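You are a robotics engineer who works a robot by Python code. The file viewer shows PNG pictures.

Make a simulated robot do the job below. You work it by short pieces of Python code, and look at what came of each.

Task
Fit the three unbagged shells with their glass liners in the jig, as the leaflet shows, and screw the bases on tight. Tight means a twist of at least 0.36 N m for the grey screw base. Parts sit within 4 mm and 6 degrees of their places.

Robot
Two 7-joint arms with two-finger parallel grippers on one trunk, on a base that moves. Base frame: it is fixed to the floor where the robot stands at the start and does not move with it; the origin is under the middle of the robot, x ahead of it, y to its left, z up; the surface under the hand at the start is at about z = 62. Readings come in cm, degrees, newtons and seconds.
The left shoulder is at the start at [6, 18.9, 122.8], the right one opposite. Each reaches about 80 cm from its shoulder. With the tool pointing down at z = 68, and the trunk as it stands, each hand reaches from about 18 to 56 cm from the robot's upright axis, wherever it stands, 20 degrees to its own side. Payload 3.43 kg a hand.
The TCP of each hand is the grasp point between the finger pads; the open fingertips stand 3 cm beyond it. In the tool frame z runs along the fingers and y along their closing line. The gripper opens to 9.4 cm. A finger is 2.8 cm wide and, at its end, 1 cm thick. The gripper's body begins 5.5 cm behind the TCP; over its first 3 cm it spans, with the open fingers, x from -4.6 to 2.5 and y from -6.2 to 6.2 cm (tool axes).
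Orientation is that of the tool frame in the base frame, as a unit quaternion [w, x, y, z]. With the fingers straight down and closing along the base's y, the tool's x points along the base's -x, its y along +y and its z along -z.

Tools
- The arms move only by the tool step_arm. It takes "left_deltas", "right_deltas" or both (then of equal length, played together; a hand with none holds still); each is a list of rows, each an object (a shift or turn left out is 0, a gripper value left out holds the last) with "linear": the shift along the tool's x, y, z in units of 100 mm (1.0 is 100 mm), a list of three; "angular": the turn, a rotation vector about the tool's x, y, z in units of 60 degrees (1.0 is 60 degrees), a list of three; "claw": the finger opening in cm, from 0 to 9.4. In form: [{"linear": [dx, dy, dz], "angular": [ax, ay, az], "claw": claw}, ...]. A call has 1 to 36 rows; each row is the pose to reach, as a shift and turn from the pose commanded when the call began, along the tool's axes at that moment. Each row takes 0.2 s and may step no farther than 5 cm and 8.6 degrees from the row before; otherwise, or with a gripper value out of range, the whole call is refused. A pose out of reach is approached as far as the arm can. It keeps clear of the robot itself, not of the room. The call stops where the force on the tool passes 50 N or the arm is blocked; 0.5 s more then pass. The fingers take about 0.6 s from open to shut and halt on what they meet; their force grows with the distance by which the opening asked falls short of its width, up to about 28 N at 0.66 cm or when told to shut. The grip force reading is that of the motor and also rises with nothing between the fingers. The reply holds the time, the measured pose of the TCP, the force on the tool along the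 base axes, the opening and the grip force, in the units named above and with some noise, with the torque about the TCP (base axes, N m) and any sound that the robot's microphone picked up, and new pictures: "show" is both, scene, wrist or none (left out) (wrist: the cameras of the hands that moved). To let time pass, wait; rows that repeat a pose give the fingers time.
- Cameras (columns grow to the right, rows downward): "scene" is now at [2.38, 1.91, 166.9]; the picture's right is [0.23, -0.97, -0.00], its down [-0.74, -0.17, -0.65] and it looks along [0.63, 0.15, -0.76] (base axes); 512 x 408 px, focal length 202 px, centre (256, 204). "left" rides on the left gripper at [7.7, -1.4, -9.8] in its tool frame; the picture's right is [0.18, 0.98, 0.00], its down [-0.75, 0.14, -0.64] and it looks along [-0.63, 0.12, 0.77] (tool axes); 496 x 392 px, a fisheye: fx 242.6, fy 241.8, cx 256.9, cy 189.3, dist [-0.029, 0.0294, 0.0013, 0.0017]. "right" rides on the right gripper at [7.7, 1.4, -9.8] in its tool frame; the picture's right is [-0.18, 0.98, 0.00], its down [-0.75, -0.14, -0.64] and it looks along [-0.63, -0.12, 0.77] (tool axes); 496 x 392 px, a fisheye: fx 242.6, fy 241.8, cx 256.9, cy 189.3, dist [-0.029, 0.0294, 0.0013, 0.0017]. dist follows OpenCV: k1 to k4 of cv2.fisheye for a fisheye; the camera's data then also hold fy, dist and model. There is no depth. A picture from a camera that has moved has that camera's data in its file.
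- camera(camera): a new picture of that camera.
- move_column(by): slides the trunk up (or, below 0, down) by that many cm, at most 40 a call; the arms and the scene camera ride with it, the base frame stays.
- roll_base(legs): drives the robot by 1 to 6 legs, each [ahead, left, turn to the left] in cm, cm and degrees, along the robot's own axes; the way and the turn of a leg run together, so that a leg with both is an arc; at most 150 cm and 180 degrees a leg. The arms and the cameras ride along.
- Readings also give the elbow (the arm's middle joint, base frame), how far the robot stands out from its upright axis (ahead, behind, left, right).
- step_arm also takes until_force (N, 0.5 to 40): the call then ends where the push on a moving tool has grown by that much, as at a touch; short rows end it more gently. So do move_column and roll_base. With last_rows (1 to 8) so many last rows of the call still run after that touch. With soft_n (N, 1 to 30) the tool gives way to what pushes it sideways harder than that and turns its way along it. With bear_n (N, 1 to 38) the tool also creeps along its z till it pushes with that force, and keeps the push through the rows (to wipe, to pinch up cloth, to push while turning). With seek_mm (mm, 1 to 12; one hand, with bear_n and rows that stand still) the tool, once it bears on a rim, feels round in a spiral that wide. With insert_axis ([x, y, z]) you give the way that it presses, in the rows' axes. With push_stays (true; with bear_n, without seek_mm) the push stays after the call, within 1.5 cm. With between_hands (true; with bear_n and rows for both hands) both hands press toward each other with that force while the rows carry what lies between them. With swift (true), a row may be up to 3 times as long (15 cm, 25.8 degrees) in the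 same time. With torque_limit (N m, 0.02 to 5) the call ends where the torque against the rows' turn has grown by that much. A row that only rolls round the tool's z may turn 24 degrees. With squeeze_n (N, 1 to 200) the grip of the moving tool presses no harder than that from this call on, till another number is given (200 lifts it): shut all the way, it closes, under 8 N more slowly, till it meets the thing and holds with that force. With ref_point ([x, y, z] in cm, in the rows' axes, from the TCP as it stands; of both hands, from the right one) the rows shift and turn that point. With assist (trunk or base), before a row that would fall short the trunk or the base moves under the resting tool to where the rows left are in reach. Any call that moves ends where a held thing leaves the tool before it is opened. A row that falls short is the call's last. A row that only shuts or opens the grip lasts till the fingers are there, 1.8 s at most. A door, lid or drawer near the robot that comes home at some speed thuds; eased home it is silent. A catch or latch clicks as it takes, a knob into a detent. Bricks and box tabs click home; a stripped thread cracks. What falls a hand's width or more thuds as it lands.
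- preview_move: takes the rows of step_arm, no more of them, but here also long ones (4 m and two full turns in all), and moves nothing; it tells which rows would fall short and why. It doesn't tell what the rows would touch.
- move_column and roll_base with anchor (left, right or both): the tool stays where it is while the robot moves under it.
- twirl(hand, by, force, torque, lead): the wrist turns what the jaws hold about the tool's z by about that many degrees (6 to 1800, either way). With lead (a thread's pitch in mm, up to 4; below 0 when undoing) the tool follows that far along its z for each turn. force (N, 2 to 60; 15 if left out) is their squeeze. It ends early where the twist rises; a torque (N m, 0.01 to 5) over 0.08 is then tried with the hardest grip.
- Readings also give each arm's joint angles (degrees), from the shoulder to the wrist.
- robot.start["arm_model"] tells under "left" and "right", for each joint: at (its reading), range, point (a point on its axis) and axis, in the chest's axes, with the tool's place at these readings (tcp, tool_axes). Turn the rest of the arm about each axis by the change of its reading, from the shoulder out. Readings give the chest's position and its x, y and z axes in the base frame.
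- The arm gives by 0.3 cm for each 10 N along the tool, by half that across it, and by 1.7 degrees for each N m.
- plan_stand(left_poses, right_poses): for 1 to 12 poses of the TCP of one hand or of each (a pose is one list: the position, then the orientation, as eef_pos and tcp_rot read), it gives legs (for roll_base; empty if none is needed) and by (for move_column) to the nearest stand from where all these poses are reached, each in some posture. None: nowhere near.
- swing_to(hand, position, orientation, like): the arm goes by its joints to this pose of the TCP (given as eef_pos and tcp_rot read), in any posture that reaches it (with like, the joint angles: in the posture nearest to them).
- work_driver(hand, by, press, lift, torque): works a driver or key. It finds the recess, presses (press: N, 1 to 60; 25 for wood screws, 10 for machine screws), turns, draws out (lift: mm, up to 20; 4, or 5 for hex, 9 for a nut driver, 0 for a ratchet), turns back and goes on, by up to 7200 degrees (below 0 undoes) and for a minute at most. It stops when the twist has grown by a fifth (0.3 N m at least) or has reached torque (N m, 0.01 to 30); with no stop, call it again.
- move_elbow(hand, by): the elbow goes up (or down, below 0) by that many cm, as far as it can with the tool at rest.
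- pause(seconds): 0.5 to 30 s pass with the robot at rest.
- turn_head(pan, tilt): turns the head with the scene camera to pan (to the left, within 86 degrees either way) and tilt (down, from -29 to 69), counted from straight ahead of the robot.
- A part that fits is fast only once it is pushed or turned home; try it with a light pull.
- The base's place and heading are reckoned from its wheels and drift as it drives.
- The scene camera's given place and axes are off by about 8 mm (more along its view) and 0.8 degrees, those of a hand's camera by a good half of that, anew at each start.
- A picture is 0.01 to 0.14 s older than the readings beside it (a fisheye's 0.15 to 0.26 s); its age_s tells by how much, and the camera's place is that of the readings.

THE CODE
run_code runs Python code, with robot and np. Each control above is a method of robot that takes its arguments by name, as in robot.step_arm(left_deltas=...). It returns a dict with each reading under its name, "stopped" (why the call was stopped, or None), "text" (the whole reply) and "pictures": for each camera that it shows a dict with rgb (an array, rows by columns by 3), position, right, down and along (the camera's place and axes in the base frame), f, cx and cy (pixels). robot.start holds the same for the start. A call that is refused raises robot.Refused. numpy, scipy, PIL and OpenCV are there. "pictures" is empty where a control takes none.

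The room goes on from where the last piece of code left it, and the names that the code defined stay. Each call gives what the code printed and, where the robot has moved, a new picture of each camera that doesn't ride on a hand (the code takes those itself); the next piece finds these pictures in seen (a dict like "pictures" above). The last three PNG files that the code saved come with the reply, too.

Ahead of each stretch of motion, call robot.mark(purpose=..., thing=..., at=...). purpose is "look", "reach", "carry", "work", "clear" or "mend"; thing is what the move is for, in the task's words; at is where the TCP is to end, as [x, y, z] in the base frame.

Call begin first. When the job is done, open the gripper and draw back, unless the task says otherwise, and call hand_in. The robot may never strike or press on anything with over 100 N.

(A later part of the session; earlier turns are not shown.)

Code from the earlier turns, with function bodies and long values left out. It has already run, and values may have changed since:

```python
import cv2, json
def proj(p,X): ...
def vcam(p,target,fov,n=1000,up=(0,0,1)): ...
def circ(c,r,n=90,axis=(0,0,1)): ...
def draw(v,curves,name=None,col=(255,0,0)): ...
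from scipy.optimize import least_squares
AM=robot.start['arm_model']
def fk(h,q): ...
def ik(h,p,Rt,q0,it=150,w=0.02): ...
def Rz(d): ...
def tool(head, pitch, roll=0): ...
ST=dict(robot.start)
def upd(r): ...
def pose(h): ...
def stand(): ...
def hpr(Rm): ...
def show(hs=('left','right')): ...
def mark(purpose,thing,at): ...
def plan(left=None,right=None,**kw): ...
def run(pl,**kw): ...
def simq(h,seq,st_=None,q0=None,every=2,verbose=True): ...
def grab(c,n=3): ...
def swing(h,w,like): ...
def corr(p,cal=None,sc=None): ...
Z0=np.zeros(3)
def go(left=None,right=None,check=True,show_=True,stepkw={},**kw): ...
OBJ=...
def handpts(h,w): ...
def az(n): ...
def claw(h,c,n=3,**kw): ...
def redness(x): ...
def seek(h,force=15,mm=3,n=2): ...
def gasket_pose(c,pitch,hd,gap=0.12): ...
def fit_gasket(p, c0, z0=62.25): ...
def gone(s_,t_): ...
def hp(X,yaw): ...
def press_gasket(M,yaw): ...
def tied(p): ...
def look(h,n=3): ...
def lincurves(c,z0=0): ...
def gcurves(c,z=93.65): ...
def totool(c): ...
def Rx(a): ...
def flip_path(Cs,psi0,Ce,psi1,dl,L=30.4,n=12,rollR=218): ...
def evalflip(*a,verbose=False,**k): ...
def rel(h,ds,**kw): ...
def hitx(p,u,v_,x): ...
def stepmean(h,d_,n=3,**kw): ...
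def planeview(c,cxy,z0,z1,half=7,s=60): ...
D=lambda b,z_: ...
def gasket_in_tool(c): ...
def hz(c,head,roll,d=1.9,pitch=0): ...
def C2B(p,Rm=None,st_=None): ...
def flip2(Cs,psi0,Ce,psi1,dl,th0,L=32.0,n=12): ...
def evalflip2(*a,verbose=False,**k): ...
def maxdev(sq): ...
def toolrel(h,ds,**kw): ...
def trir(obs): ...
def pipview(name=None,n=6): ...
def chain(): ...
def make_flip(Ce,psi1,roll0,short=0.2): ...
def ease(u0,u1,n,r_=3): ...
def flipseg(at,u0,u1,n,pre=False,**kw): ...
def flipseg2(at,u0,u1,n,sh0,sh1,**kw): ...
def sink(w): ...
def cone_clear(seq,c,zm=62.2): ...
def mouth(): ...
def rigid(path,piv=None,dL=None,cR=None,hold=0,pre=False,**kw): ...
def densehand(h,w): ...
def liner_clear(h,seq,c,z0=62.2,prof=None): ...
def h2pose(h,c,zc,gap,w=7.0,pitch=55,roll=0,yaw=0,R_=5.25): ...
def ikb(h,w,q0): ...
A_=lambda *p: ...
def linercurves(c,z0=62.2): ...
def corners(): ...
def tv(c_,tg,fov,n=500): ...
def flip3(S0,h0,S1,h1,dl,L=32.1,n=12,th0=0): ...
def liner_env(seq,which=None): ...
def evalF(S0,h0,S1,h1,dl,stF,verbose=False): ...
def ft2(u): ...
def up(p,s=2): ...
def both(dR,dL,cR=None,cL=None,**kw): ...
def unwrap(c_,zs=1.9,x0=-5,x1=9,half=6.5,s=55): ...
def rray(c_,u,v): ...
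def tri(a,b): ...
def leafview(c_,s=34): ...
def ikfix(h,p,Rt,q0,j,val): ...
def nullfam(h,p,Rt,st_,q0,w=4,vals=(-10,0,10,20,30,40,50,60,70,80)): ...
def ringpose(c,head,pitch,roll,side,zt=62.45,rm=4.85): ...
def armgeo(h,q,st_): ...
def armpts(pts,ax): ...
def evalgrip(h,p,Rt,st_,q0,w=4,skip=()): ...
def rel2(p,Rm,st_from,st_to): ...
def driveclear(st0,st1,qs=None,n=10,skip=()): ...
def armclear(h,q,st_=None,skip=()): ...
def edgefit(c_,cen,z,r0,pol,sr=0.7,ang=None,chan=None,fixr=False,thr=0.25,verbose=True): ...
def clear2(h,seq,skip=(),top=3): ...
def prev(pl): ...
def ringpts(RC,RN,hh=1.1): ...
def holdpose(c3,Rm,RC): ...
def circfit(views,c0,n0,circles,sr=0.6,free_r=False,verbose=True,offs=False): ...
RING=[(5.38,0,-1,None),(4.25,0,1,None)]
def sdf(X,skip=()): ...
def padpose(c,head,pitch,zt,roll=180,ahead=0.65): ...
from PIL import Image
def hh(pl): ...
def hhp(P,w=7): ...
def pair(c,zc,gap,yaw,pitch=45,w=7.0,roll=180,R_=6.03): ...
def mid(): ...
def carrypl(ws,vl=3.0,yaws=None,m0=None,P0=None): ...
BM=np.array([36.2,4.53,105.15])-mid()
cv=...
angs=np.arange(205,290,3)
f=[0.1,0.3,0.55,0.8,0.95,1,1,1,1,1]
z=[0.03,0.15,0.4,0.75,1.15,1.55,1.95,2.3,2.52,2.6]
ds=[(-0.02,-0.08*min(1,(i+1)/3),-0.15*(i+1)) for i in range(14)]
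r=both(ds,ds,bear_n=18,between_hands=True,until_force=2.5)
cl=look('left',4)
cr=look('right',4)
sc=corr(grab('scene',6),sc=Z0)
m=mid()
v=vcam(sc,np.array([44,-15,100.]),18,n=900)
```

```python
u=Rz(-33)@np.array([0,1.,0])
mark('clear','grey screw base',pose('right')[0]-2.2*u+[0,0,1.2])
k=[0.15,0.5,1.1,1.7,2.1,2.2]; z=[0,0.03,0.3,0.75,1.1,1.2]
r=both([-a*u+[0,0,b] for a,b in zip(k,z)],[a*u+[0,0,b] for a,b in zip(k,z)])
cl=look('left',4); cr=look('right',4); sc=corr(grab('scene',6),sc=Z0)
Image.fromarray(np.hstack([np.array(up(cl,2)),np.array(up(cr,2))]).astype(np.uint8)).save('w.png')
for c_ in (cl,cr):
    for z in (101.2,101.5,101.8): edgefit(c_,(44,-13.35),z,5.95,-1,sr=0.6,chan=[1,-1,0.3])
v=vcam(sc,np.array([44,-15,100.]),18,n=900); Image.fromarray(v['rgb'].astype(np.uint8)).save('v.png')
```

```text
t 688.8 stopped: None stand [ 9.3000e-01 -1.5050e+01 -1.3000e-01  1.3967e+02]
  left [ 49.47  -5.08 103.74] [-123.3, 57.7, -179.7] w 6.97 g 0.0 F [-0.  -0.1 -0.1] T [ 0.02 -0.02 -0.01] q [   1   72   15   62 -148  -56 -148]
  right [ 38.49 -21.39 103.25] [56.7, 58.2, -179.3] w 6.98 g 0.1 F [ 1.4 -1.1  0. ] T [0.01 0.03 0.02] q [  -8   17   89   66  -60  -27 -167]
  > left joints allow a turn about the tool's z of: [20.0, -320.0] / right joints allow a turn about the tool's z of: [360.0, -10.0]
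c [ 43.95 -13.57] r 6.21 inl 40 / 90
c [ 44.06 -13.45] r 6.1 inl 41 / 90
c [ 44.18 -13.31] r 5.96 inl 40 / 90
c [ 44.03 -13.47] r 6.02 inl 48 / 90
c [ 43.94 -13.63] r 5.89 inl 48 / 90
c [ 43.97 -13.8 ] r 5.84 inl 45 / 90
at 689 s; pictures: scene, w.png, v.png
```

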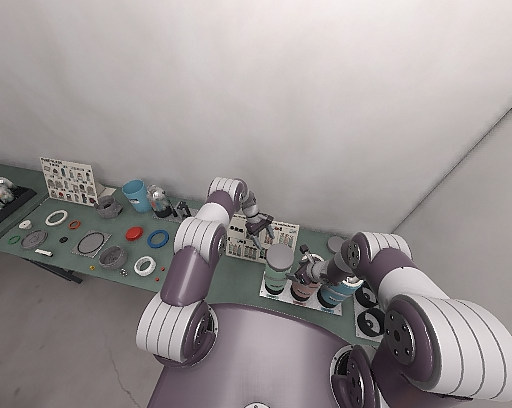

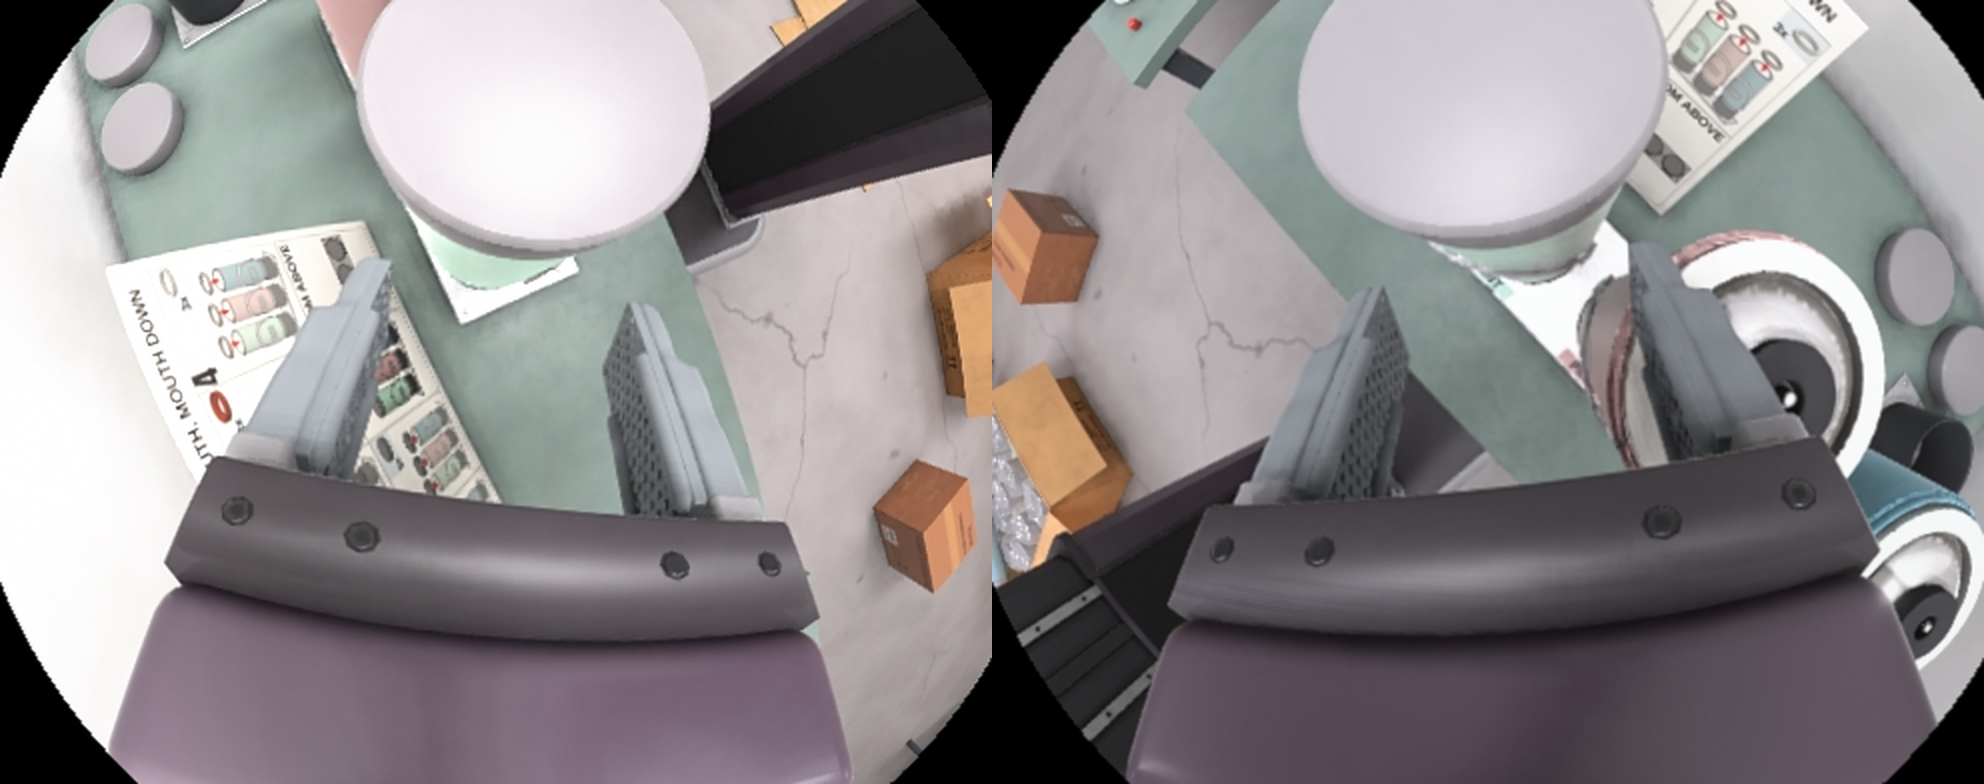

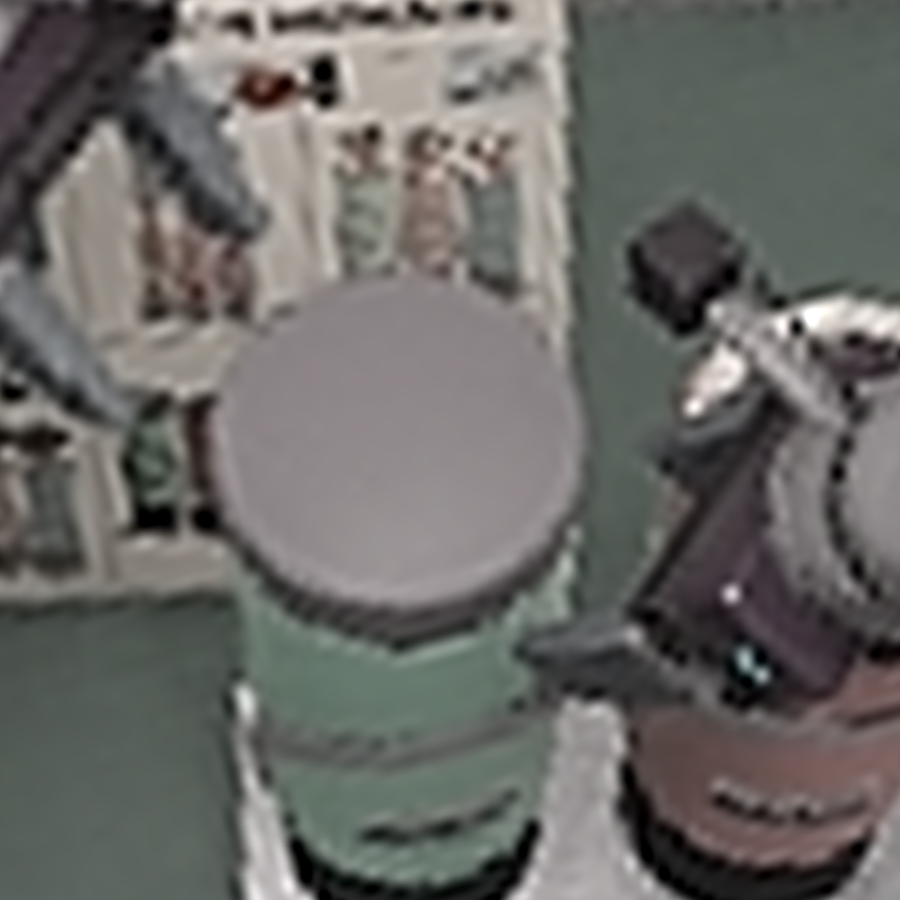

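```python
OBJ['base1']=(44.0,-13.45,6.05,98,101.5)
CM=np.array([44.03,-13.45])
pL,RL=pose('left'); pR,RR=pose('right')
for hd in (70,100,120):
    Rw=[(pR+[-0.3,-0.3,3.0],tool(57+(hd-57)*0.15,63,180),7.2),((41.5,-17.5,108),tool(57+(hd-57)*0.6,78,180),8),((CM[0],CM[1],106.6),tool(hd,90,180),8.6)]
    Lw=[(pL+[0.5,3,2],RL,7),(pL+[0,9,4],tool(-118,52,180),7),(pL+[-1,12,4],tool(-115,48,180),7)]
    pl=plan(left=Lw,right=Rw,vl=3.0)
    print(hd); clear2('right',pl['right'][1:]); hh(pl); prev(pl)
clear2('left',pl['left'][1:])
_=simq('right',pl['right'],every=2)
```

```text
70
right clear [(2.0, 'hand', 'base1', 0), (2.4, 'hand', 'pink', 0), (2.8, 'hand', 'domeP', 0)] arm [(19.3, 'arm', 'pipP', 0)] ikerr 17.9 margin 0 q [ -29   67   -8  100 -164  -21  -41]
hand-hand 8.8 at 8 end 8.8
9 right hand would fall short: row 8, 9 (row 8: joint 5 at its end (1 is at the shoulder); short by 1.4 cm and 4.0 degrees; another posture of the arm reaches the last pose; with assist the robot looks for a place from which the rows are in reach)
100
right clear [(1.9, 'hand', 'base1', 0), (2.4, 'hand', 'pink', 0), (2.9, 'hand', 'domeP', 0)] arm [(19.2, 'arm', 'pipP', 0)] ikerr 17.9 margin 0 q [ -29   66   -7  100 -164  -21  -71]
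hand-hand 8.8 at 10 end 8.8
11 right hand would fall short: row 9, 10, 11 (row 9: joint 5 at its end (1 is at the shoulder); short by 0.8 cm and 3.0 degrees; another posture of the arm reaches the last pose; with assist the robot looks for a place from which the rows are in reach)
120
right clear [(1.8, 'hand', 'base1', 0), (2.3, 'hand', 'pink', 0), (2.9, 'hand', 'domeP', 0)] arm [(19.1, 'arm', 'pipP', 0)] ikerr 17.9 margin 0 q [ -29   66   -7  100 -164  -21  -91]
hand-hand 10.6 at 11 end 10.6
13 right hand would fall short: row 11, 12, 13 (row 11: joint 5 at its end (1 is at the shoulder); short by 1.0 cm and 6.0 degrees; another posture of the arm reaches the last pose; with assist the robot looks for a place from which the rows are in reach)
left clear [(3.1, 'hand', 'base1', 0), (4.7, 'hand', 'mint', 0), (6.7, 'hand', 'domeM', 0)] arm [(21.9, 'arm', 'base1', 0)] ikerr 0.0 margin 14 q [  18   69   19   54 -149  -72 -152]
0 [ 38. -21. 104.] [  -8   18   87   68  -62  -27 -166] 0.0 elb [ 26. -31. 147.] wr [ 33. -30. 121.]
2 [ 39. -21. 106.] [  -9   17   79   74  -76  -23 -159] 0.0 elb [ 27. -31. 150.] wr [ 35. -30. 124.]
4 [ 40. -20. 107.] [ -13   24   63   80 -100  -19 -144] 0.0 elb [ 29. -29. 152.] wr [ 38. -27. 126.]
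6 [ 41. -18. 108.] [ -18   37   39   90 -125  -16 -126] 0.0 elb [ 31. -26. 153.] wr [ 41. -23. 128.]
8 [ 42. -16. 107.] [ -23   50   17   96 -152  -16 -108] 0.0 elb [ 33. -23. 153.] wr [ 43. -19. 128.]
10 [ 44. -14. 107.] [ -27   61    1   98 -164  -19  -95] 10.5 elb [ 33. -20. 152.] wr [ 44. -15. 127.]
12 [ 44. -13. 107.] [ -29   66   -7  100 -164  -21  -91] 17.9 elb [ 33. -20. 151.] wr [ 44. -13. 127.]
at 689 s; pictures: scene
```

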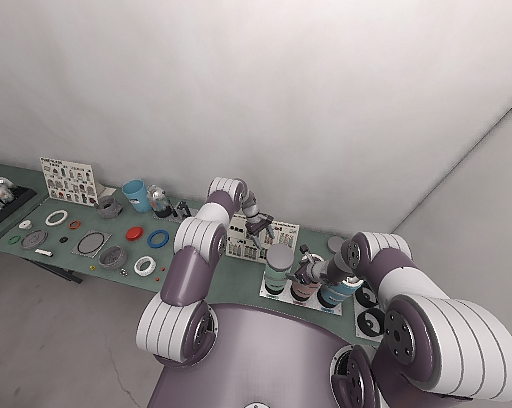

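```python
print(AM['right']['range'])
st0=stand()
for ch in (139.7,125):
    st_=(st0[0],st0[1],st0[2],ch); Rr=Rz(st_[2]); c=np.array([st_[0],st_[1],st_[3]])
    p=np.array([CM[0],CM[1],104.4]); Rt=tool(100,90,180)
    for nm,q0 in(('neg',[-25,55,15,95,-155,-20,-90]),('pos',[-25,55,0,95,0,25,90])):
        for j3 in (-40,-20,0,20,40,60,80):
            q,e=ikfix('right',Rr.T@(p-c),Rr.T@Rt,np.array(q0,float),2,j3); print(ch,nm,q.round().astype(int),round(e,1))
```

```text
[[-129.0, 129.0], [-18.0, 155.0], [-26.0, 95.0], [2.0, 147.0], [-164.0, 164.0], [-115.0, 55.0], [-172.0, 172.0]]
139.7 neg [ -27   86  -40  116 -164  -17  -89] 1.8
139.7 neg [ -27   76  -20  107 -164  -15  -89] 1.6
139.7 neg [ -27   66    0   97 -164  -15  -89] 1.6
139.7 neg [ -27   56   20   85 -164  -17  -89] 1.8
139.7 neg [ -26   46   40   71 -164  -21  -89] 2.2
139.7 neg [ -26   38   60   54 -164  -26  -89] 2.7
139.7 neg [ -25   31   80   33 -164  -33  -89] 3.4
139.7 pos [-29  87 -40 113   0  21 109] 0.0
139.7 pos [-29  76 -20 105   0  19 109] 0.0
139.7 pos [-29  66   0  95   0  19 109] 0.0
139.7 pos [-29  57  20  82   0  21 109] 0.0
139.7 pos [-29  47  40  67   0  26 109] 0.0
139.7 pos [-29  40  60  48   0  32 109] 0.0
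139.7 pos [-29  35  80  23   0  41 109] 0.0
125 neg [ -25   63  -40  124 -164  -30  -89] 3.0
125 neg [ -25   53  -20  116 -164  -29  -89] 2.9
125 neg [ -25   43    0  106 -164  -29  -89] 2.9
125 neg [ -25   33   20   94 -164  -31  -89] 3.1
125 neg [ -25   23   40   80 -164  -35  -89] 3.4
125 neg [ -24   13   60   64 -164  -40  -88] 3.8
125 neg [ -23    5   80   44 -164  -48  -87] 4.3
125 pos [-29  64 -40 120   0  35 109] 0.0
125 pos [-29  54 -20 112   0  34 109] 0.0
125 pos [-29  44   0 102   0  34 109] 0.0
125 pos [-29  34  20  90   0  36 109] 0.0
125 pos [-29  24  40  75   0  40 109] 0.0
125 pos [-29  16  60  58   0  47 109] 0.0
125 pos [-29   9  80  36   0  55 109] 0.0
at 689 s; pictures: none, as the robot has not moved
```

```python
def ikq(h,p,Rt,q0,st_=None,j3=None):
    st_=st_ or stand(); Rr=Rz(st_[2]); c=np.array([st_[0],st_[1],st_[3]])
    if j3 is None:
        q,ep,er=ik(h,Rr.T@(p-c),Rr.T@Rt,np.array(q0,float),it=80); return q,ep+er
    return ikfix(h,Rr.T@(p-c),Rr.T@Rt,np.array(q0,float),2,j3)
def fkb(h,q,st_=None):
    st_=st_ or stand(); Rr=Rz(st_[2]); c=np.array([st_[0],st_[1],st_[3]]); pp,RR,_,_=fk(h,q); return Rr@pp+c,Rr@RR
def swingcheck(h,q0,q1,w=7,st_=None,n=11,skip=()):
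    for a in np.linspace(0,1,n):
        q=q0+(q1-q0)*a; p,Rm=fkb(h,q,st_); X=handpts(h,w)@Rm.T+p
        print(round(a,1),p.round(1),np.round(hpr(Rm)),min((round(float(d.min()),1),k) for k,d in sdf(X,skip).items()),armclear(h,q,st_)[0])
Rw=[(pR+[0.3,0.3,5.5],tool(52,58,180),8.6)]
Lw=[(pL+[-0.5,12,4],tool(-115,50,180),7)]
pl=plan(left=Lw,right=Rw,vl=3.0); prev(pl); clear2('right',pl['right']); clear2('left',pl['left'])
q0=simq('right',pl['right'],verbose=False)[-1][0]
q1,e=ikq('right',np.array([CM[0],CM[1],108.0]),tool(14,90,180),[-29,45,40,70,0,25,-165],j3=45); print(q0.round(),q1.round(),e)
swingcheck('right',q0,q1,8.6)
```

```text
8 every row is in reach
right clear [(1.2, 'hand', 'pink', 0), (1.6, 'hand', 'base1', 0), (2.2, 'hand', 'domeP', 0)] arm [(18.2, 'arm', 'pipP', 0)] ikerr 0.0 margin 5 q [ -10    7   83   81  -56  -26 -165]
left clear [(2.3, 'hand', 'base1', 0), (3.8, 'hand', 'mint', 0), (5.8, 'hand', 'domeM', 0)] arm [(20.9, 'arm', 'base1', 0)] ikerr 0.0 margin 14 q [  18   69   18   56 -150  -70 -152]
[ -10.    7.   83.   81.  -56.  -26. -165.] [ -29.   39.   45.   66.    0.   30. -165.] 2.3390874988577536e-14
0.0 [ 38.8 -21.1 108.8] [  52.   58. -180.] (5.1, 'pipP') (23.1, 'pipP')
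0.1 [ 40.8 -21.5 108.5] [ 44.  61. 176.] (4.1, 'base1') (22.8, 'pipP')
0.2 [ 42.5 -21.7 108.3] [ 37.  64. 173.] (3.3, 'base1') (22.6, 'pipP')
0.3 [ 43.8 -21.7 108.2] [ 30.  67. 170.] (3.0, 'base1') (22.6, 'pipP')
0.4 [ 44.8 -21.4 108.1] [ 23.  69. 167.] (2.9, 'base1') (22.4, 'base1')
0.5 [ 45.5 -20.8 108. ] [ 16.  72. 164.] (2.8, 'base1') (22.3, 'base1')
0.6 [ 45.8 -20.  108. ] [ 10.  75. 162.] (2.8, 'base1') (22.2, 'base1')
0.7 [ 45.8 -18.8 107.9] [  4.  78. 160.] (2.8, 'base1') (22.4, 'base1')
0.8 [ 45.5 -17.3 107.9] [ -1.  82. 159.] (2.9, 'base1') (22.6, 'base1')
0.9 [ 44.9 -15.5 107.9] [-163.   86.   -0.] (3.2, 'base1') (22.7, 'base1')
1.0 [ 44.  -13.4 108. ] [-166.   90.    0.] (3.5, 'base1') (22.9, 'base1')
at 689 s; pictures: scene
```

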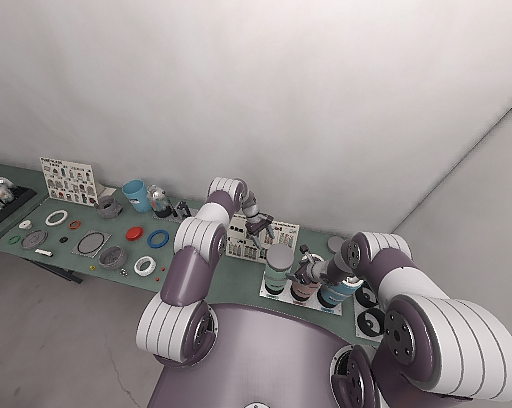

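```python
mark('reach','grey screw base',[CM[0],CM[1],109.5])
Rw=[(pR+[0.3,0.3,6.5],tool(52,58,180),8.6)]
pl=plan(left=Lw,right=Rw,vl=3.0); r=run(pl); show()
q1,e=ikq('right',np.array([CM[0],CM[1],109.5]),tool(12,90,180),[-29,45,40,70,0,25,-165],j3=45); print(q1.round())
r=swing('right',(np.array([CM[0],CM[1],109.5]),tool(12,90,180)),q1); show()
cl=look('left',4); cr=look('right',4); sc=corr(grab('scene',6),sc=Z0)
Image.fromarray(np.hstack([np.array(up(cl,2)),np.array(up(cr,2))]).astype(np.uint8)).save('w.png')
```

```text
t 691.0 stopped: None stand [ 9.4000e-01 -1.4980e+01 -1.3000e-01  1.3967e+02]
  left [ 48.83   6.89 107.63] [-115.3, 50.1, 179.6] w 6.97 g 0.2 F [ 0.  -0.2 -0.3] T [-0.01 -0.02 -0.01] q [  18   71   13   60 -150  -69 -152]
  right [ 38.97 -21.16 109.77] [51.8, 58.2, 179.6] w 8.57 g 0.0 F [-0.5  0.8  0.2] T [-0.   -0.03  0.  ] q [ -10    2   85   81  -60  -24 -160]
  > left joints allow a turn about the tool's z of: [20.0, -320.0] / right joints allow a turn about the tool's z of: [360.0, -20.0]
[ -29.   36.   45.   68.    0.   31. -163.]
t 692.7 stopped: None stand [ 1.0200e+00 -1.4980e+01 -1.3000e-01  1.4096e+02]
  left [ 48.81   6.89 107.63] [-115.3, 50.1, 179.6] w 6.97 g 0.1 F [ 0.4 -0.1  0.3] T [0.01 0.02 0.  ] q [  18   73   13   59 -150  -68 -152]
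  right [ 43.97 -13.41 109.41] [-167.8, 89.7, -0.0] w 8.57 g 0.1 F [-0.2  0.2  0.5] T [-0.    0.02  0.  ] q [ -29   37   47   65    0   30 -163]
at 693 s; pictures: scene, w.png
```

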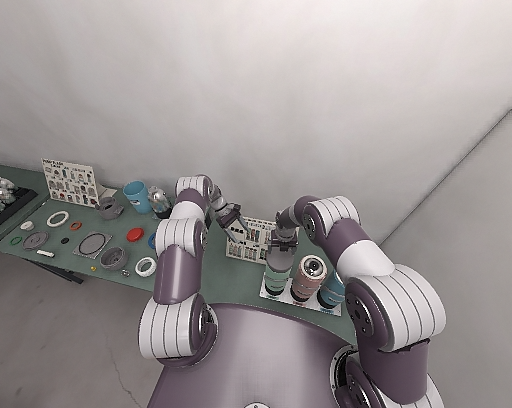

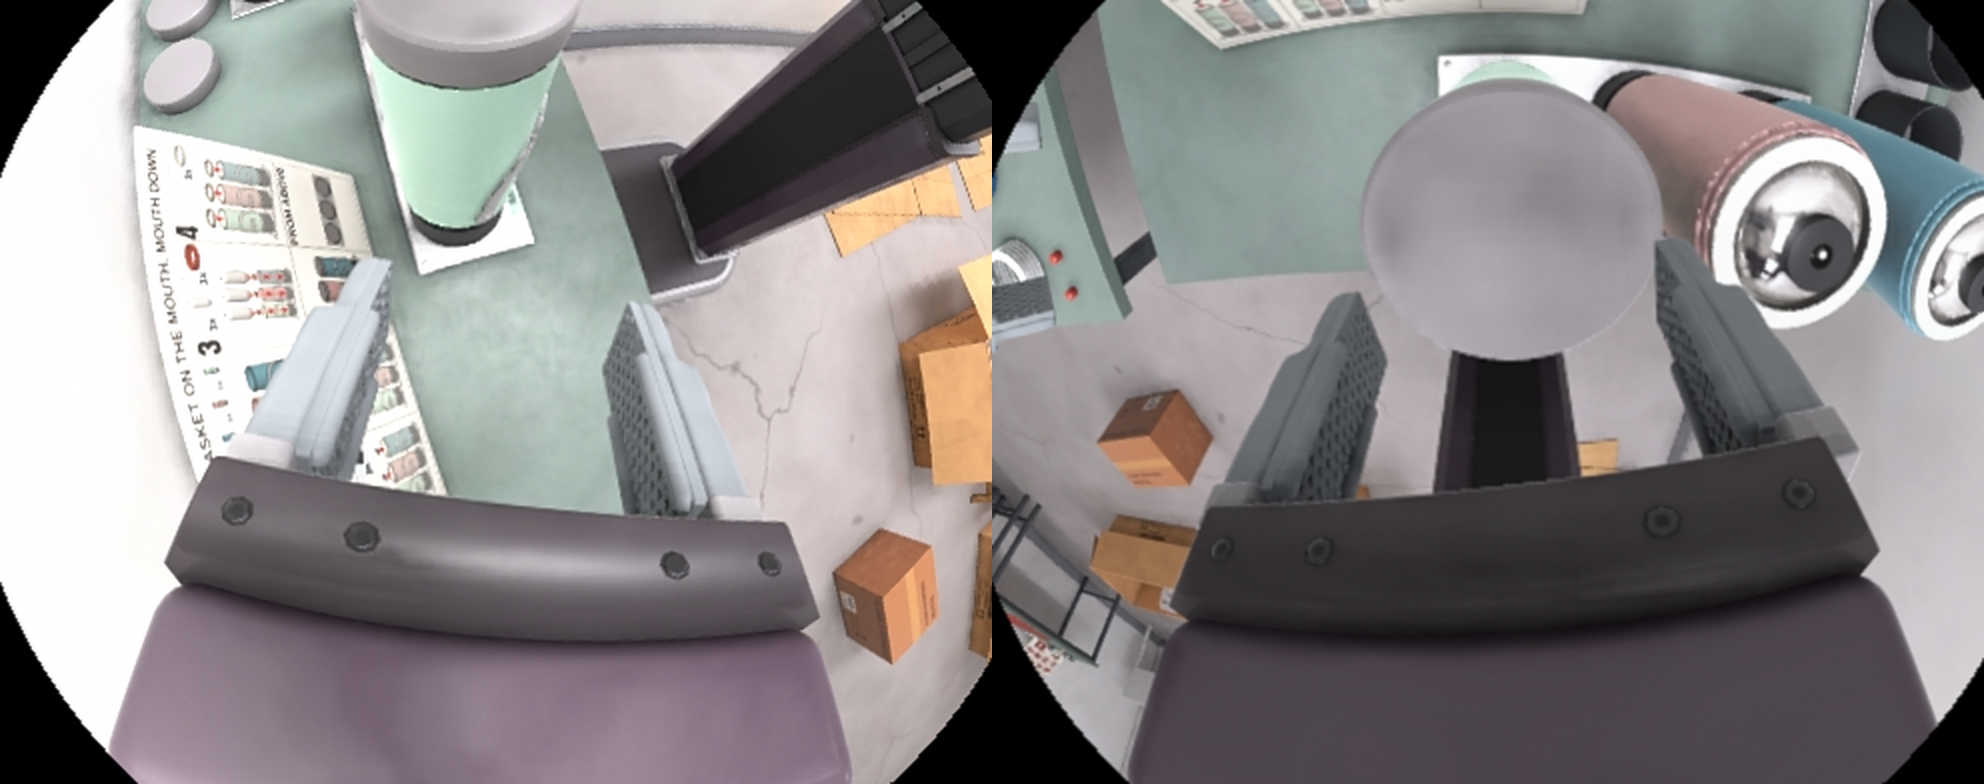

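```python
def basefit(views,c0,R_=6.0,h0=-0.15,sr=0.5,angs=None,verbose=True,fixtilt=False):
    x=np.r_[c0,0,0]
    def P(x,th):
        n=np.array([0,0,1.]) if fixtilt else np.array([x[3],x[4],1.]); n/=np.linalg.norm(n); u=np.cross([0,1.,0],n); u/=np.linalg.norm(u); w_=np.cross(n,u)
        return x[:3]+h0*n+R_*(np.cos(th)[:,None]*u+np.sin(th)[:,None]*w_)
    for it_ in range(4):
        obs=[]
        for vi,c_ in enumerate(views):
            th=np.radians(np.arange(0,360,3.) if angs is None else np.array(angs[vi],float)); im=np.asarray(c_['rgb'],np.float32)
            uv=proj(c_,P(x,th)); tg=proj(c_,P(x,th+0.01))-uv; nn=np.stack([tg[:,1],-tg[:,0]],1); L=np.linalg.norm(nn,axis=1); nn/=L[:,None]; L=np.maximum(L/(0.01*R_)*sr,1.5)
            ds=np.linspace(-1,1,61); Q=(uv[:,None,:]+nn[:,None,:]*(ds[None,:,None]*L[:,None,None])).astype(np.float32)
            I_=cv2.remap(im,Q[...,0],Q[...,1],cv2.INTER_CUBIC); G=np.gradient(cv2.GaussianBlur(I_,(0,0),sigmaX=2,sigmaY=0.01),axis=1); D=np.linalg.norm(G,axis=2)/L[:,None]
            k=D[:,2:-2].argmax(1)+2; a=D[np.arange(len(th)),k]; ok=(a>0.25*np.percentile(a,80))&(uv[:,1]>3)&(uv[:,1]<388)
            obs.append((vi,th[ok],Q[np.arange(len(th)),k][ok].astype(float),nn[ok]))
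        s=least_squares(lambda x:np.concatenate([((proj(views[vi],P(x,th))-q)*nn).sum(1) for vi,th,q,nn in obs]),x,loss='cauchy',f_scale=0.4); x=s.x; sr=max(0.2,sr*0.6)
    if verbose: print('base centre',x[:3].round(2),'tilt',np.degrees(x[3:5]).round(1),'inl',int((np.abs(s.fun)<0.6).sum()),'/',len(s.fun))
    return x
x=basefit([cr],[44,-13.45,101.4]); x2=basefit([cr],[44,-13.45,101.4],fixtilt=True)
circfit([cr],np.array([44.25,-28.2,99.0]),np.array([0,0,1.]),RING)
v=vcam(cl,np.array([44,-11,98.]),42,n=900)
c3=np.array([44.03,-13.45,0])
draw(v,[circ(c3+[0,0,101.25],6.0),circ(c3+[0,0,98.25],6.0),circ(c3+[0,0,97.25],6.0)],name='v.png')
v2=vcam(cr,np.array([44,-20,99.]),70,n=900,up=(1,0,0)); draw(v2,[circ(x2[:3]-[0,0,0.15],6.0)],name='v2.png')
```

```text
base centre [ 44.17 -13.62 101.18] tilt [4.8 0.1] inl 50 / 76
base centre [ 44.03 -13.59 101.47] tilt [0. 0.] inl 51 / 72
centre [ 44.13 -28.4   98.81] tilt s,t deg [-0.7 -0.2] offs [] inl 124 / 131
at 693 s; pictures: v.png, v2.png
```

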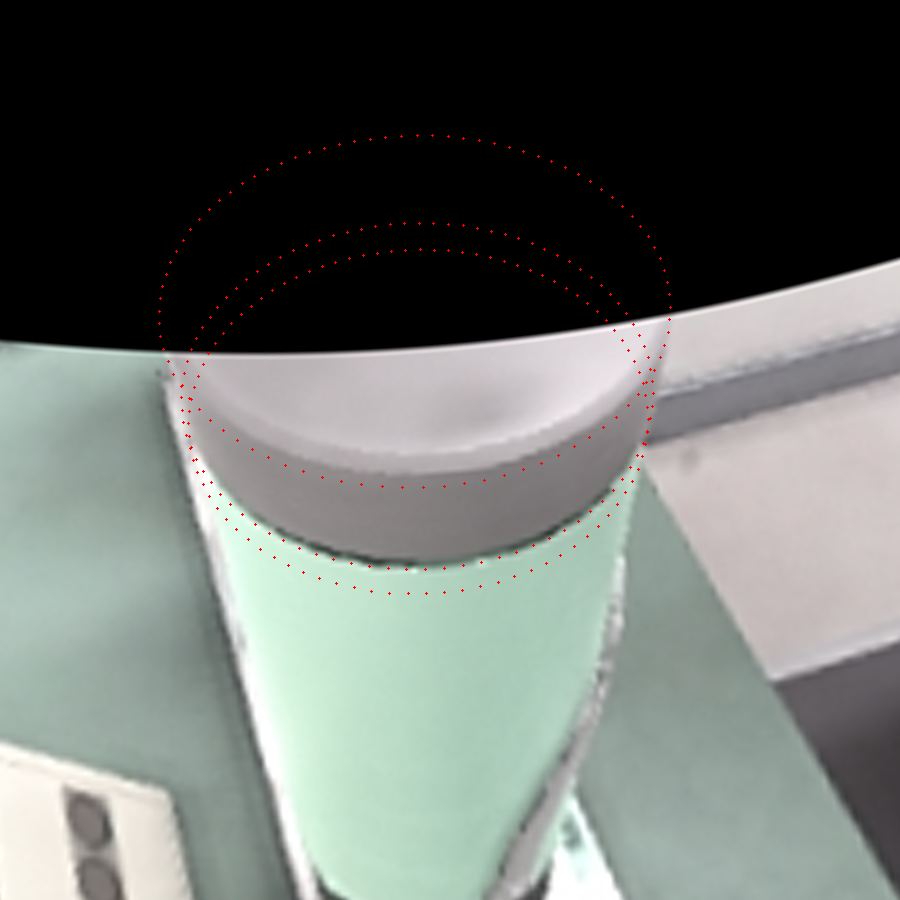

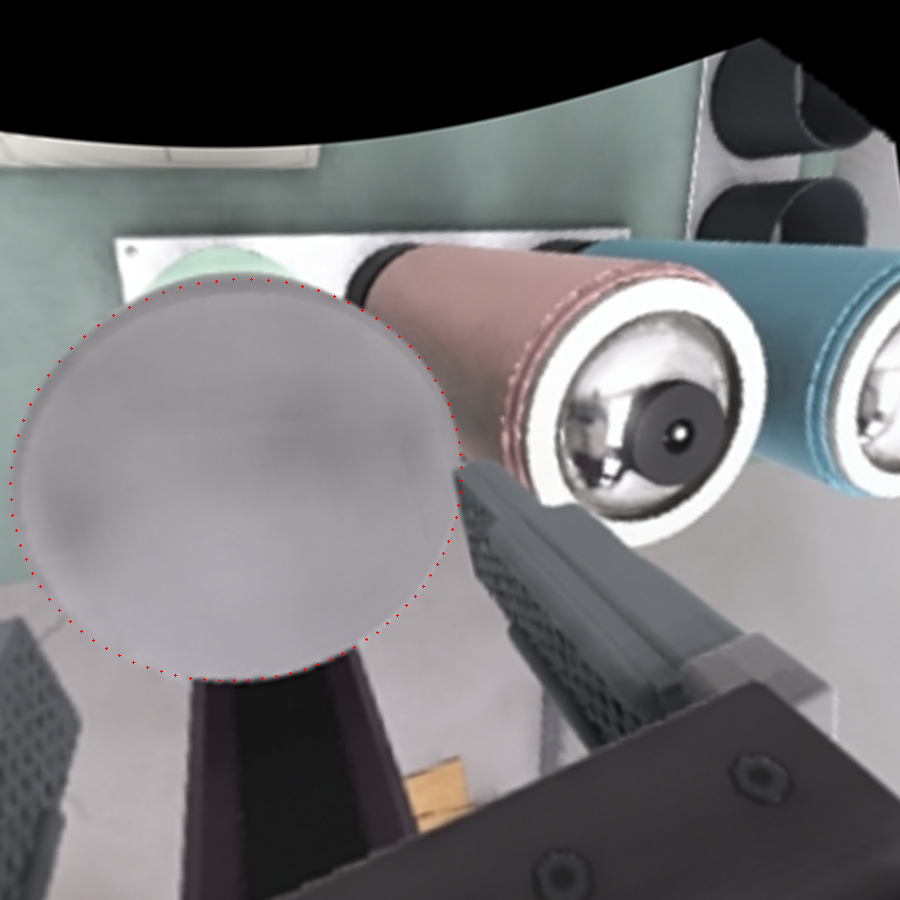

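```python
CM=np.array([44.02,-13.55])
mark('reach','grey screw base',[CM[0],CM[1],104.4])
Rv=tool(12,90,180)
r=go(right=[((CM[0],CM[1],105.4),Rv),((CM[0],CM[1],103.7),Rv)],vl=[1.5,0.25],win=1,stepkw=dict(until_force=2.5))
r=robot.pause(seconds=0.5); upd(r); show(['right'])
```

```text
t 695.9 stopped: stopped in row 9 (right hand): the force on the tool changed by as much as was asked; the commanded pose now lies on the row's line, as far along as the tool got stand [ 1.0600e+00 -1.4970e+01 -1.3000e-01  1.4096e+02]
  right [ 44.13 -13.59 104.68] [-168.2, 90.0, -0.0] w 8.57 g 0.0 F [ 0.5 -0.4 -0.5] T [-0.02  0.03  0.  ] q [ -29   46   47   60    0   27 -163]
  > right joints allow a turn about the tool's z of: [330.0, 0.0] / stopped in row 9 (right hand): the force on the tool changed by as much as was asked; the commanded pose now lies on the row's line, as far along as the tool got
t 696.4 stopped: None stand [ 1.0400e+00 -1.4970e+01 -1.3000e-01  1.4096e+02]
  right [ 44.1  -13.59 104.68] [-168.2, 89.8, -0.0] w 8.57 g 0.1 F [ 0.  -0.2  0.3] T [-0.03  0.02 -0.03] q [ -29   46   47   60    0   27 -164]
at 696 s; pictures: scene
```

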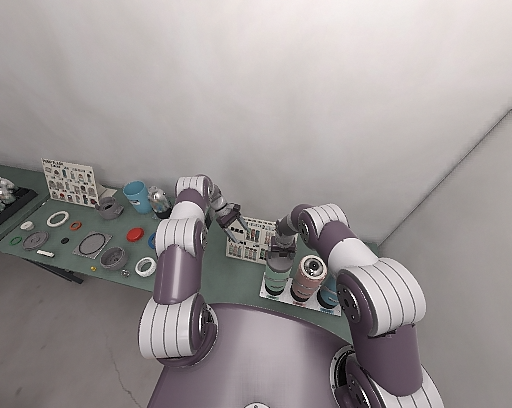

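```python
def turn(h,deg,step,bear,tl=None,pre=0,post=0,**kw):
    n=int(np.ceil(abs(deg)/step)); a=[0]*pre+list(np.linspace(0,deg,n+1)[1:])+[deg]*post
    rows=[{'angular':[0,0,float(x)/60]} for x in a]
    if tl is not None: kw['torque_limit']=tl
    if bear is not None: kw['bear_n']=bear
    ST.pop(h+'_mean force',None)
    r=upd(robot.step_arm(**{h+'_deltas':rows},**kw)); show([h]); return r
def peek(c=(44,-13.5),name='v.png'):
    cl=look('left',3); sc=corr(grab('scene',5),sc=Z0)
    v=vcam(cl,np.array([c[0],c[1]+2,92.]),55,n=700); v2=vcam(sc,np.array([c[0]-3,c[1]-6,88.]),22,n=700)
    Image.fromarray(np.hstack([v['rgb'],v2['rgb']]).astype(np.uint8)).save(name); return cl,sc
mark('work','grey screw base',pose('right')[0])
r=turn('right',90,10,12,tl=0.2,pre=3,push_stays=True)
print(r['text'][-400:])
cl,sc=peek()
```

```text
t 699.2 stopped: None stand [ 8.3000e-01 -1.4920e+01 -1.3000e-01  1.4091e+02]
  right [ 44.28 -13.53 104.56] [102.1, 89.7, -0.0] w 8.58 g 0.1 F [-2.3 -1.7 10.8] T [-0.07  0.02  0.06] q [-29  47  45  61   0  27 -74]
  > right joints allow a turn about the tool's z of: [240.0, -90.0]
0.7, 0.1, 27.0, -73.6]
right_elbow: [37.7, -8.15, 147.58]
right joints allow a turn about the tool's z of: [240.0, -90.0]
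trunk travel left (down, up): [-98.2, 0.8]
robot x, y, heading: [7.57, -13.19, 20.4]
stands out: [59.5, 25.4, 40.1, 27.6]
chest position: [7.54, -13.2, 140.91]
chest axes: [[0.9378, 0.3473, -0.0013], [-0.3473, 0.9378, -0.001], [0.0009, 0.0014, 1.0]]
head pan, tilt: [13.1, 49.7]
at 699 s; pictures: scene, v.png
```

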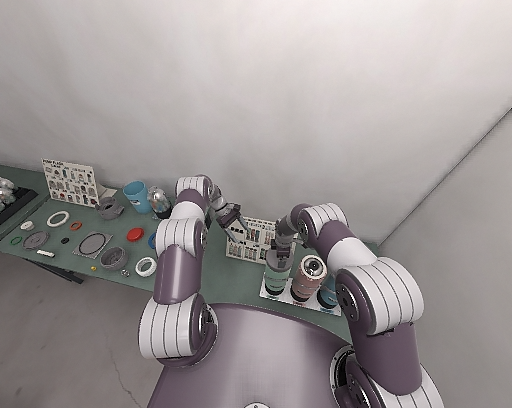

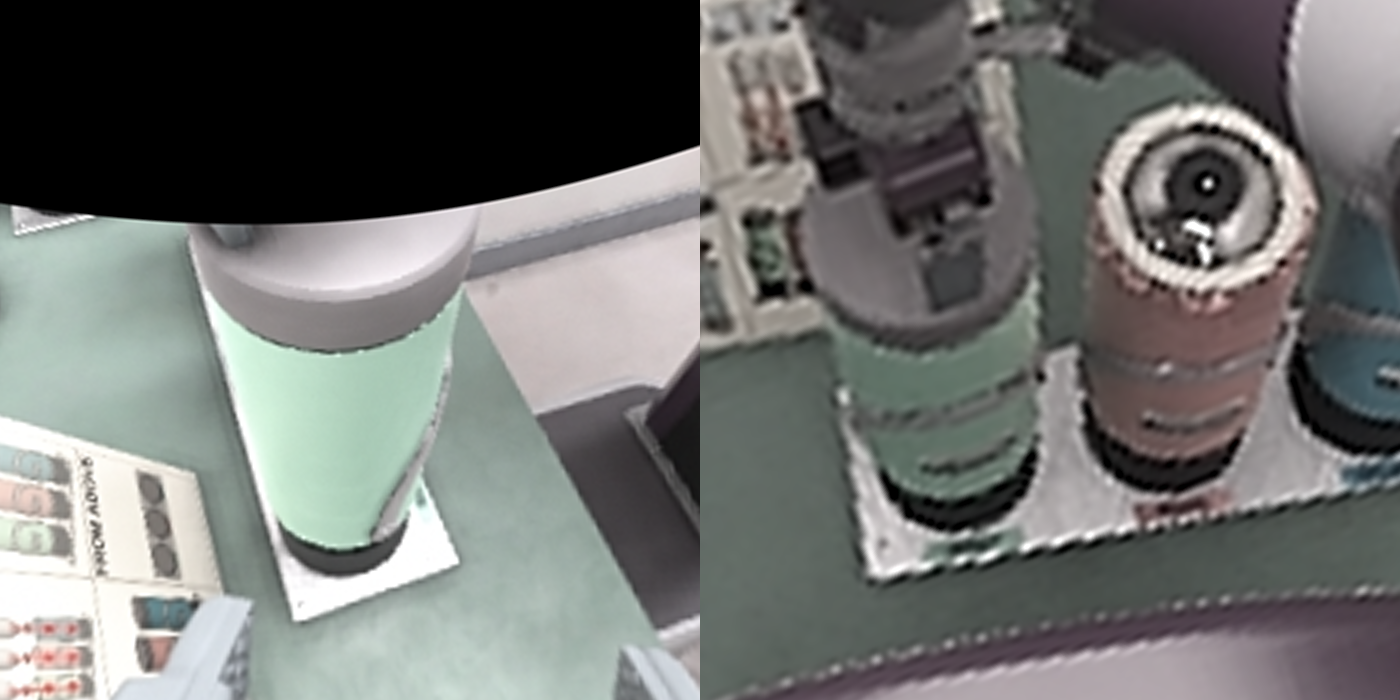

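```python
cl0=cl
r=turn('right',234,13,12,tl=0.15,push_stays=True)
cl,sc=peek()
```

```text
t 703.3 stopped: None stand [ 8.6000e-01 -1.4900e+01 -1.3000e-01  1.4091e+02]
  right [ 44.15 -13.52 104.32] [-132.3, 89.9, -0.0] w 8.57 g 0.1 F [ 0.   0.3 10.7] T [ 0.03 -0.    0.05] q [-29  48  43  63   0  26 161]
  > right joints allow a turn about the tool's z of: [10.0, -330.0]
at 703 s; pictures: scene, v.png
```

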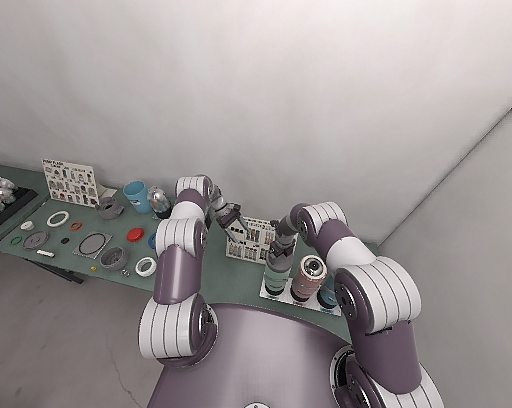

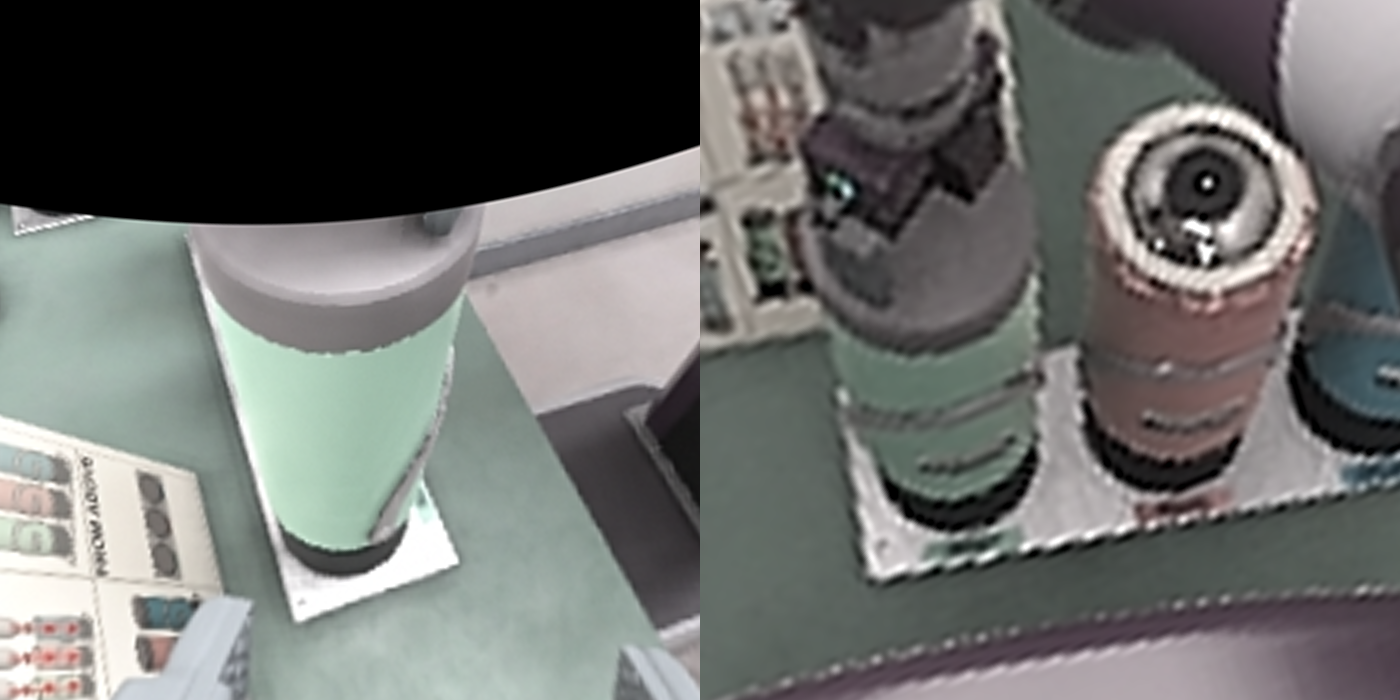

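```python
def rewind(h,lift=1.2,j7=-163):
    z0=pose(h)[0][2]; deg=j7-ST[h+'_joint angles'][6]; n=int(np.ceil(abs(deg)/23.5))
    rows=[{'linear':[0,0,-lift/10]}]*2+[{'linear':[0,0,-lift/10],'angular':[0,0,float(x)/60]} for x in np.linspace(0,deg,n+1)[1:]]
    rows+=[{'linear':[0,0,-0.045],'angular':[0,0,float(deg)/60]}]
    r=upd(robot.step_arm(**{h+'_deltas':rows})); show([h]); return r
r=rewind('right')
r=turn('right',324,12,12,tl=0.15,pre=3,push_stays=True)
cl,sc=peek()
```

```text
t 707.0 stopped: None stand [ 9.1000e-01 -1.5000e+01 -1.3000e-01  1.4095e+02]
  right [ 44.12 -13.62 104.33] [-168.2, 89.7, -0.0] w 8.57 g 0.0 F [ 0.3 -0.4 -0.3] T [-0.02 -0.03  0.02] q [ -29   49   42   64    0   25 -164]
  > right joints allow a turn about the tool's z of: [330.0, 0.0]
t 713.0 stopped: stopped in row 27 (right hand): the torque grew by the amount asked; the commanded pose is now the measured one stand [ 9.4000e-01 -1.5000e+01 -1.3000e-01  1.4093e+02]
  right [ 44.18 -13.65 104.16] [-85.7, 89.8, 0.0] w 8.56 g 0.0 F [-0.3 -0.6  0.6] T [ 0.    0.   -0.02] q [-29  50  39  66   0  24 114]
  > right joints allow a turn about the tool's z of: [50.0, -280.0] / stopped in row 27 (right hand): the torque grew by the amount asked; the commanded pose is now the measured one
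at 713 s; pictures: scene, v.png
```

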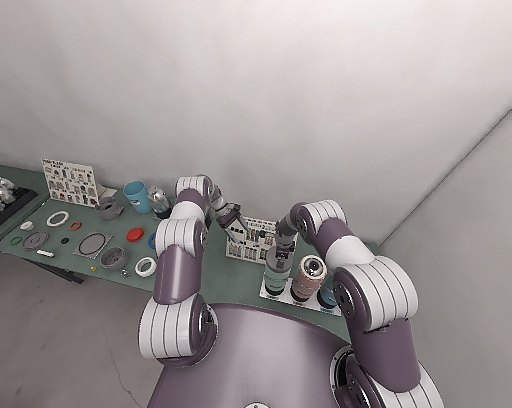

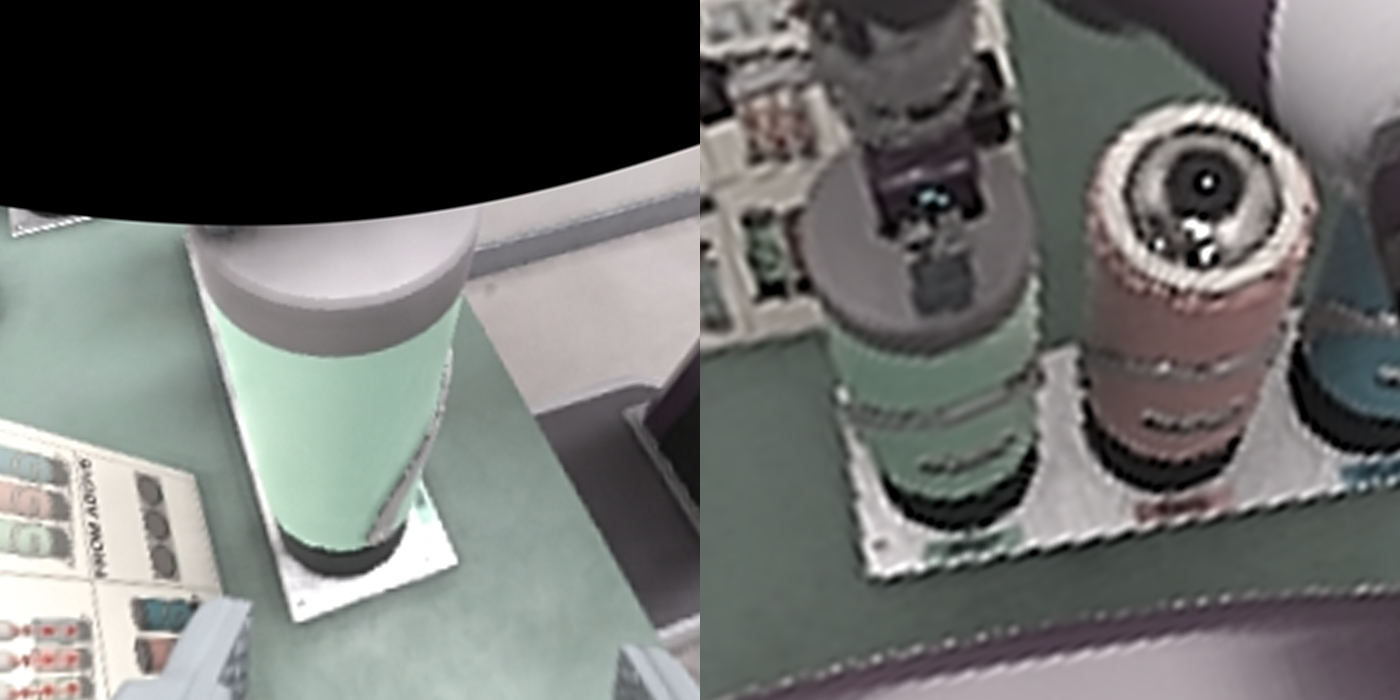

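```python
cl1=cl
r=turn('right',12,3,28,tl=0.55,pre=4,post=2,push_stays=True)
print([l for l in r['text'].split('\n') if 'torque' in l or 'force' in l or 'heard' in l])
cl,sc=peek()
```

```text
t 716.4 stopped: None stand [ 6.2000e-01 -1.5060e+01 -1.3000e-01  1.4106e+02]
  right [ 44.28 -13.45 104.12] [-97.1, 89.8, -0.0] w 8.56 g 0.0 F [-4.7 -1.9 28.9] T [-0.1   0.34  0.24] q [-28  51  38  65   0  26 125]
  > right joints allow a turn about the tool's z of: [40.0, -290.0]
['left_wrist_force: [0.2, -0.7, 0.8]', 'left_mean force: [0.1, 0.23, 0.01]', 'left_torque: [-0.02, -0.01, 0.0]', 'left_grasp_force: 0.0', 'right_wrist_force: [-3.7, -3.4, 28.9]', 'right_mean force: [-2.88, -2.88, 29.44]', 'right_torque: [-0.21, 0.28, 0.24]', 'right_grasp_force: 0.0']
at 716 s; pictures: scene, v.png
```

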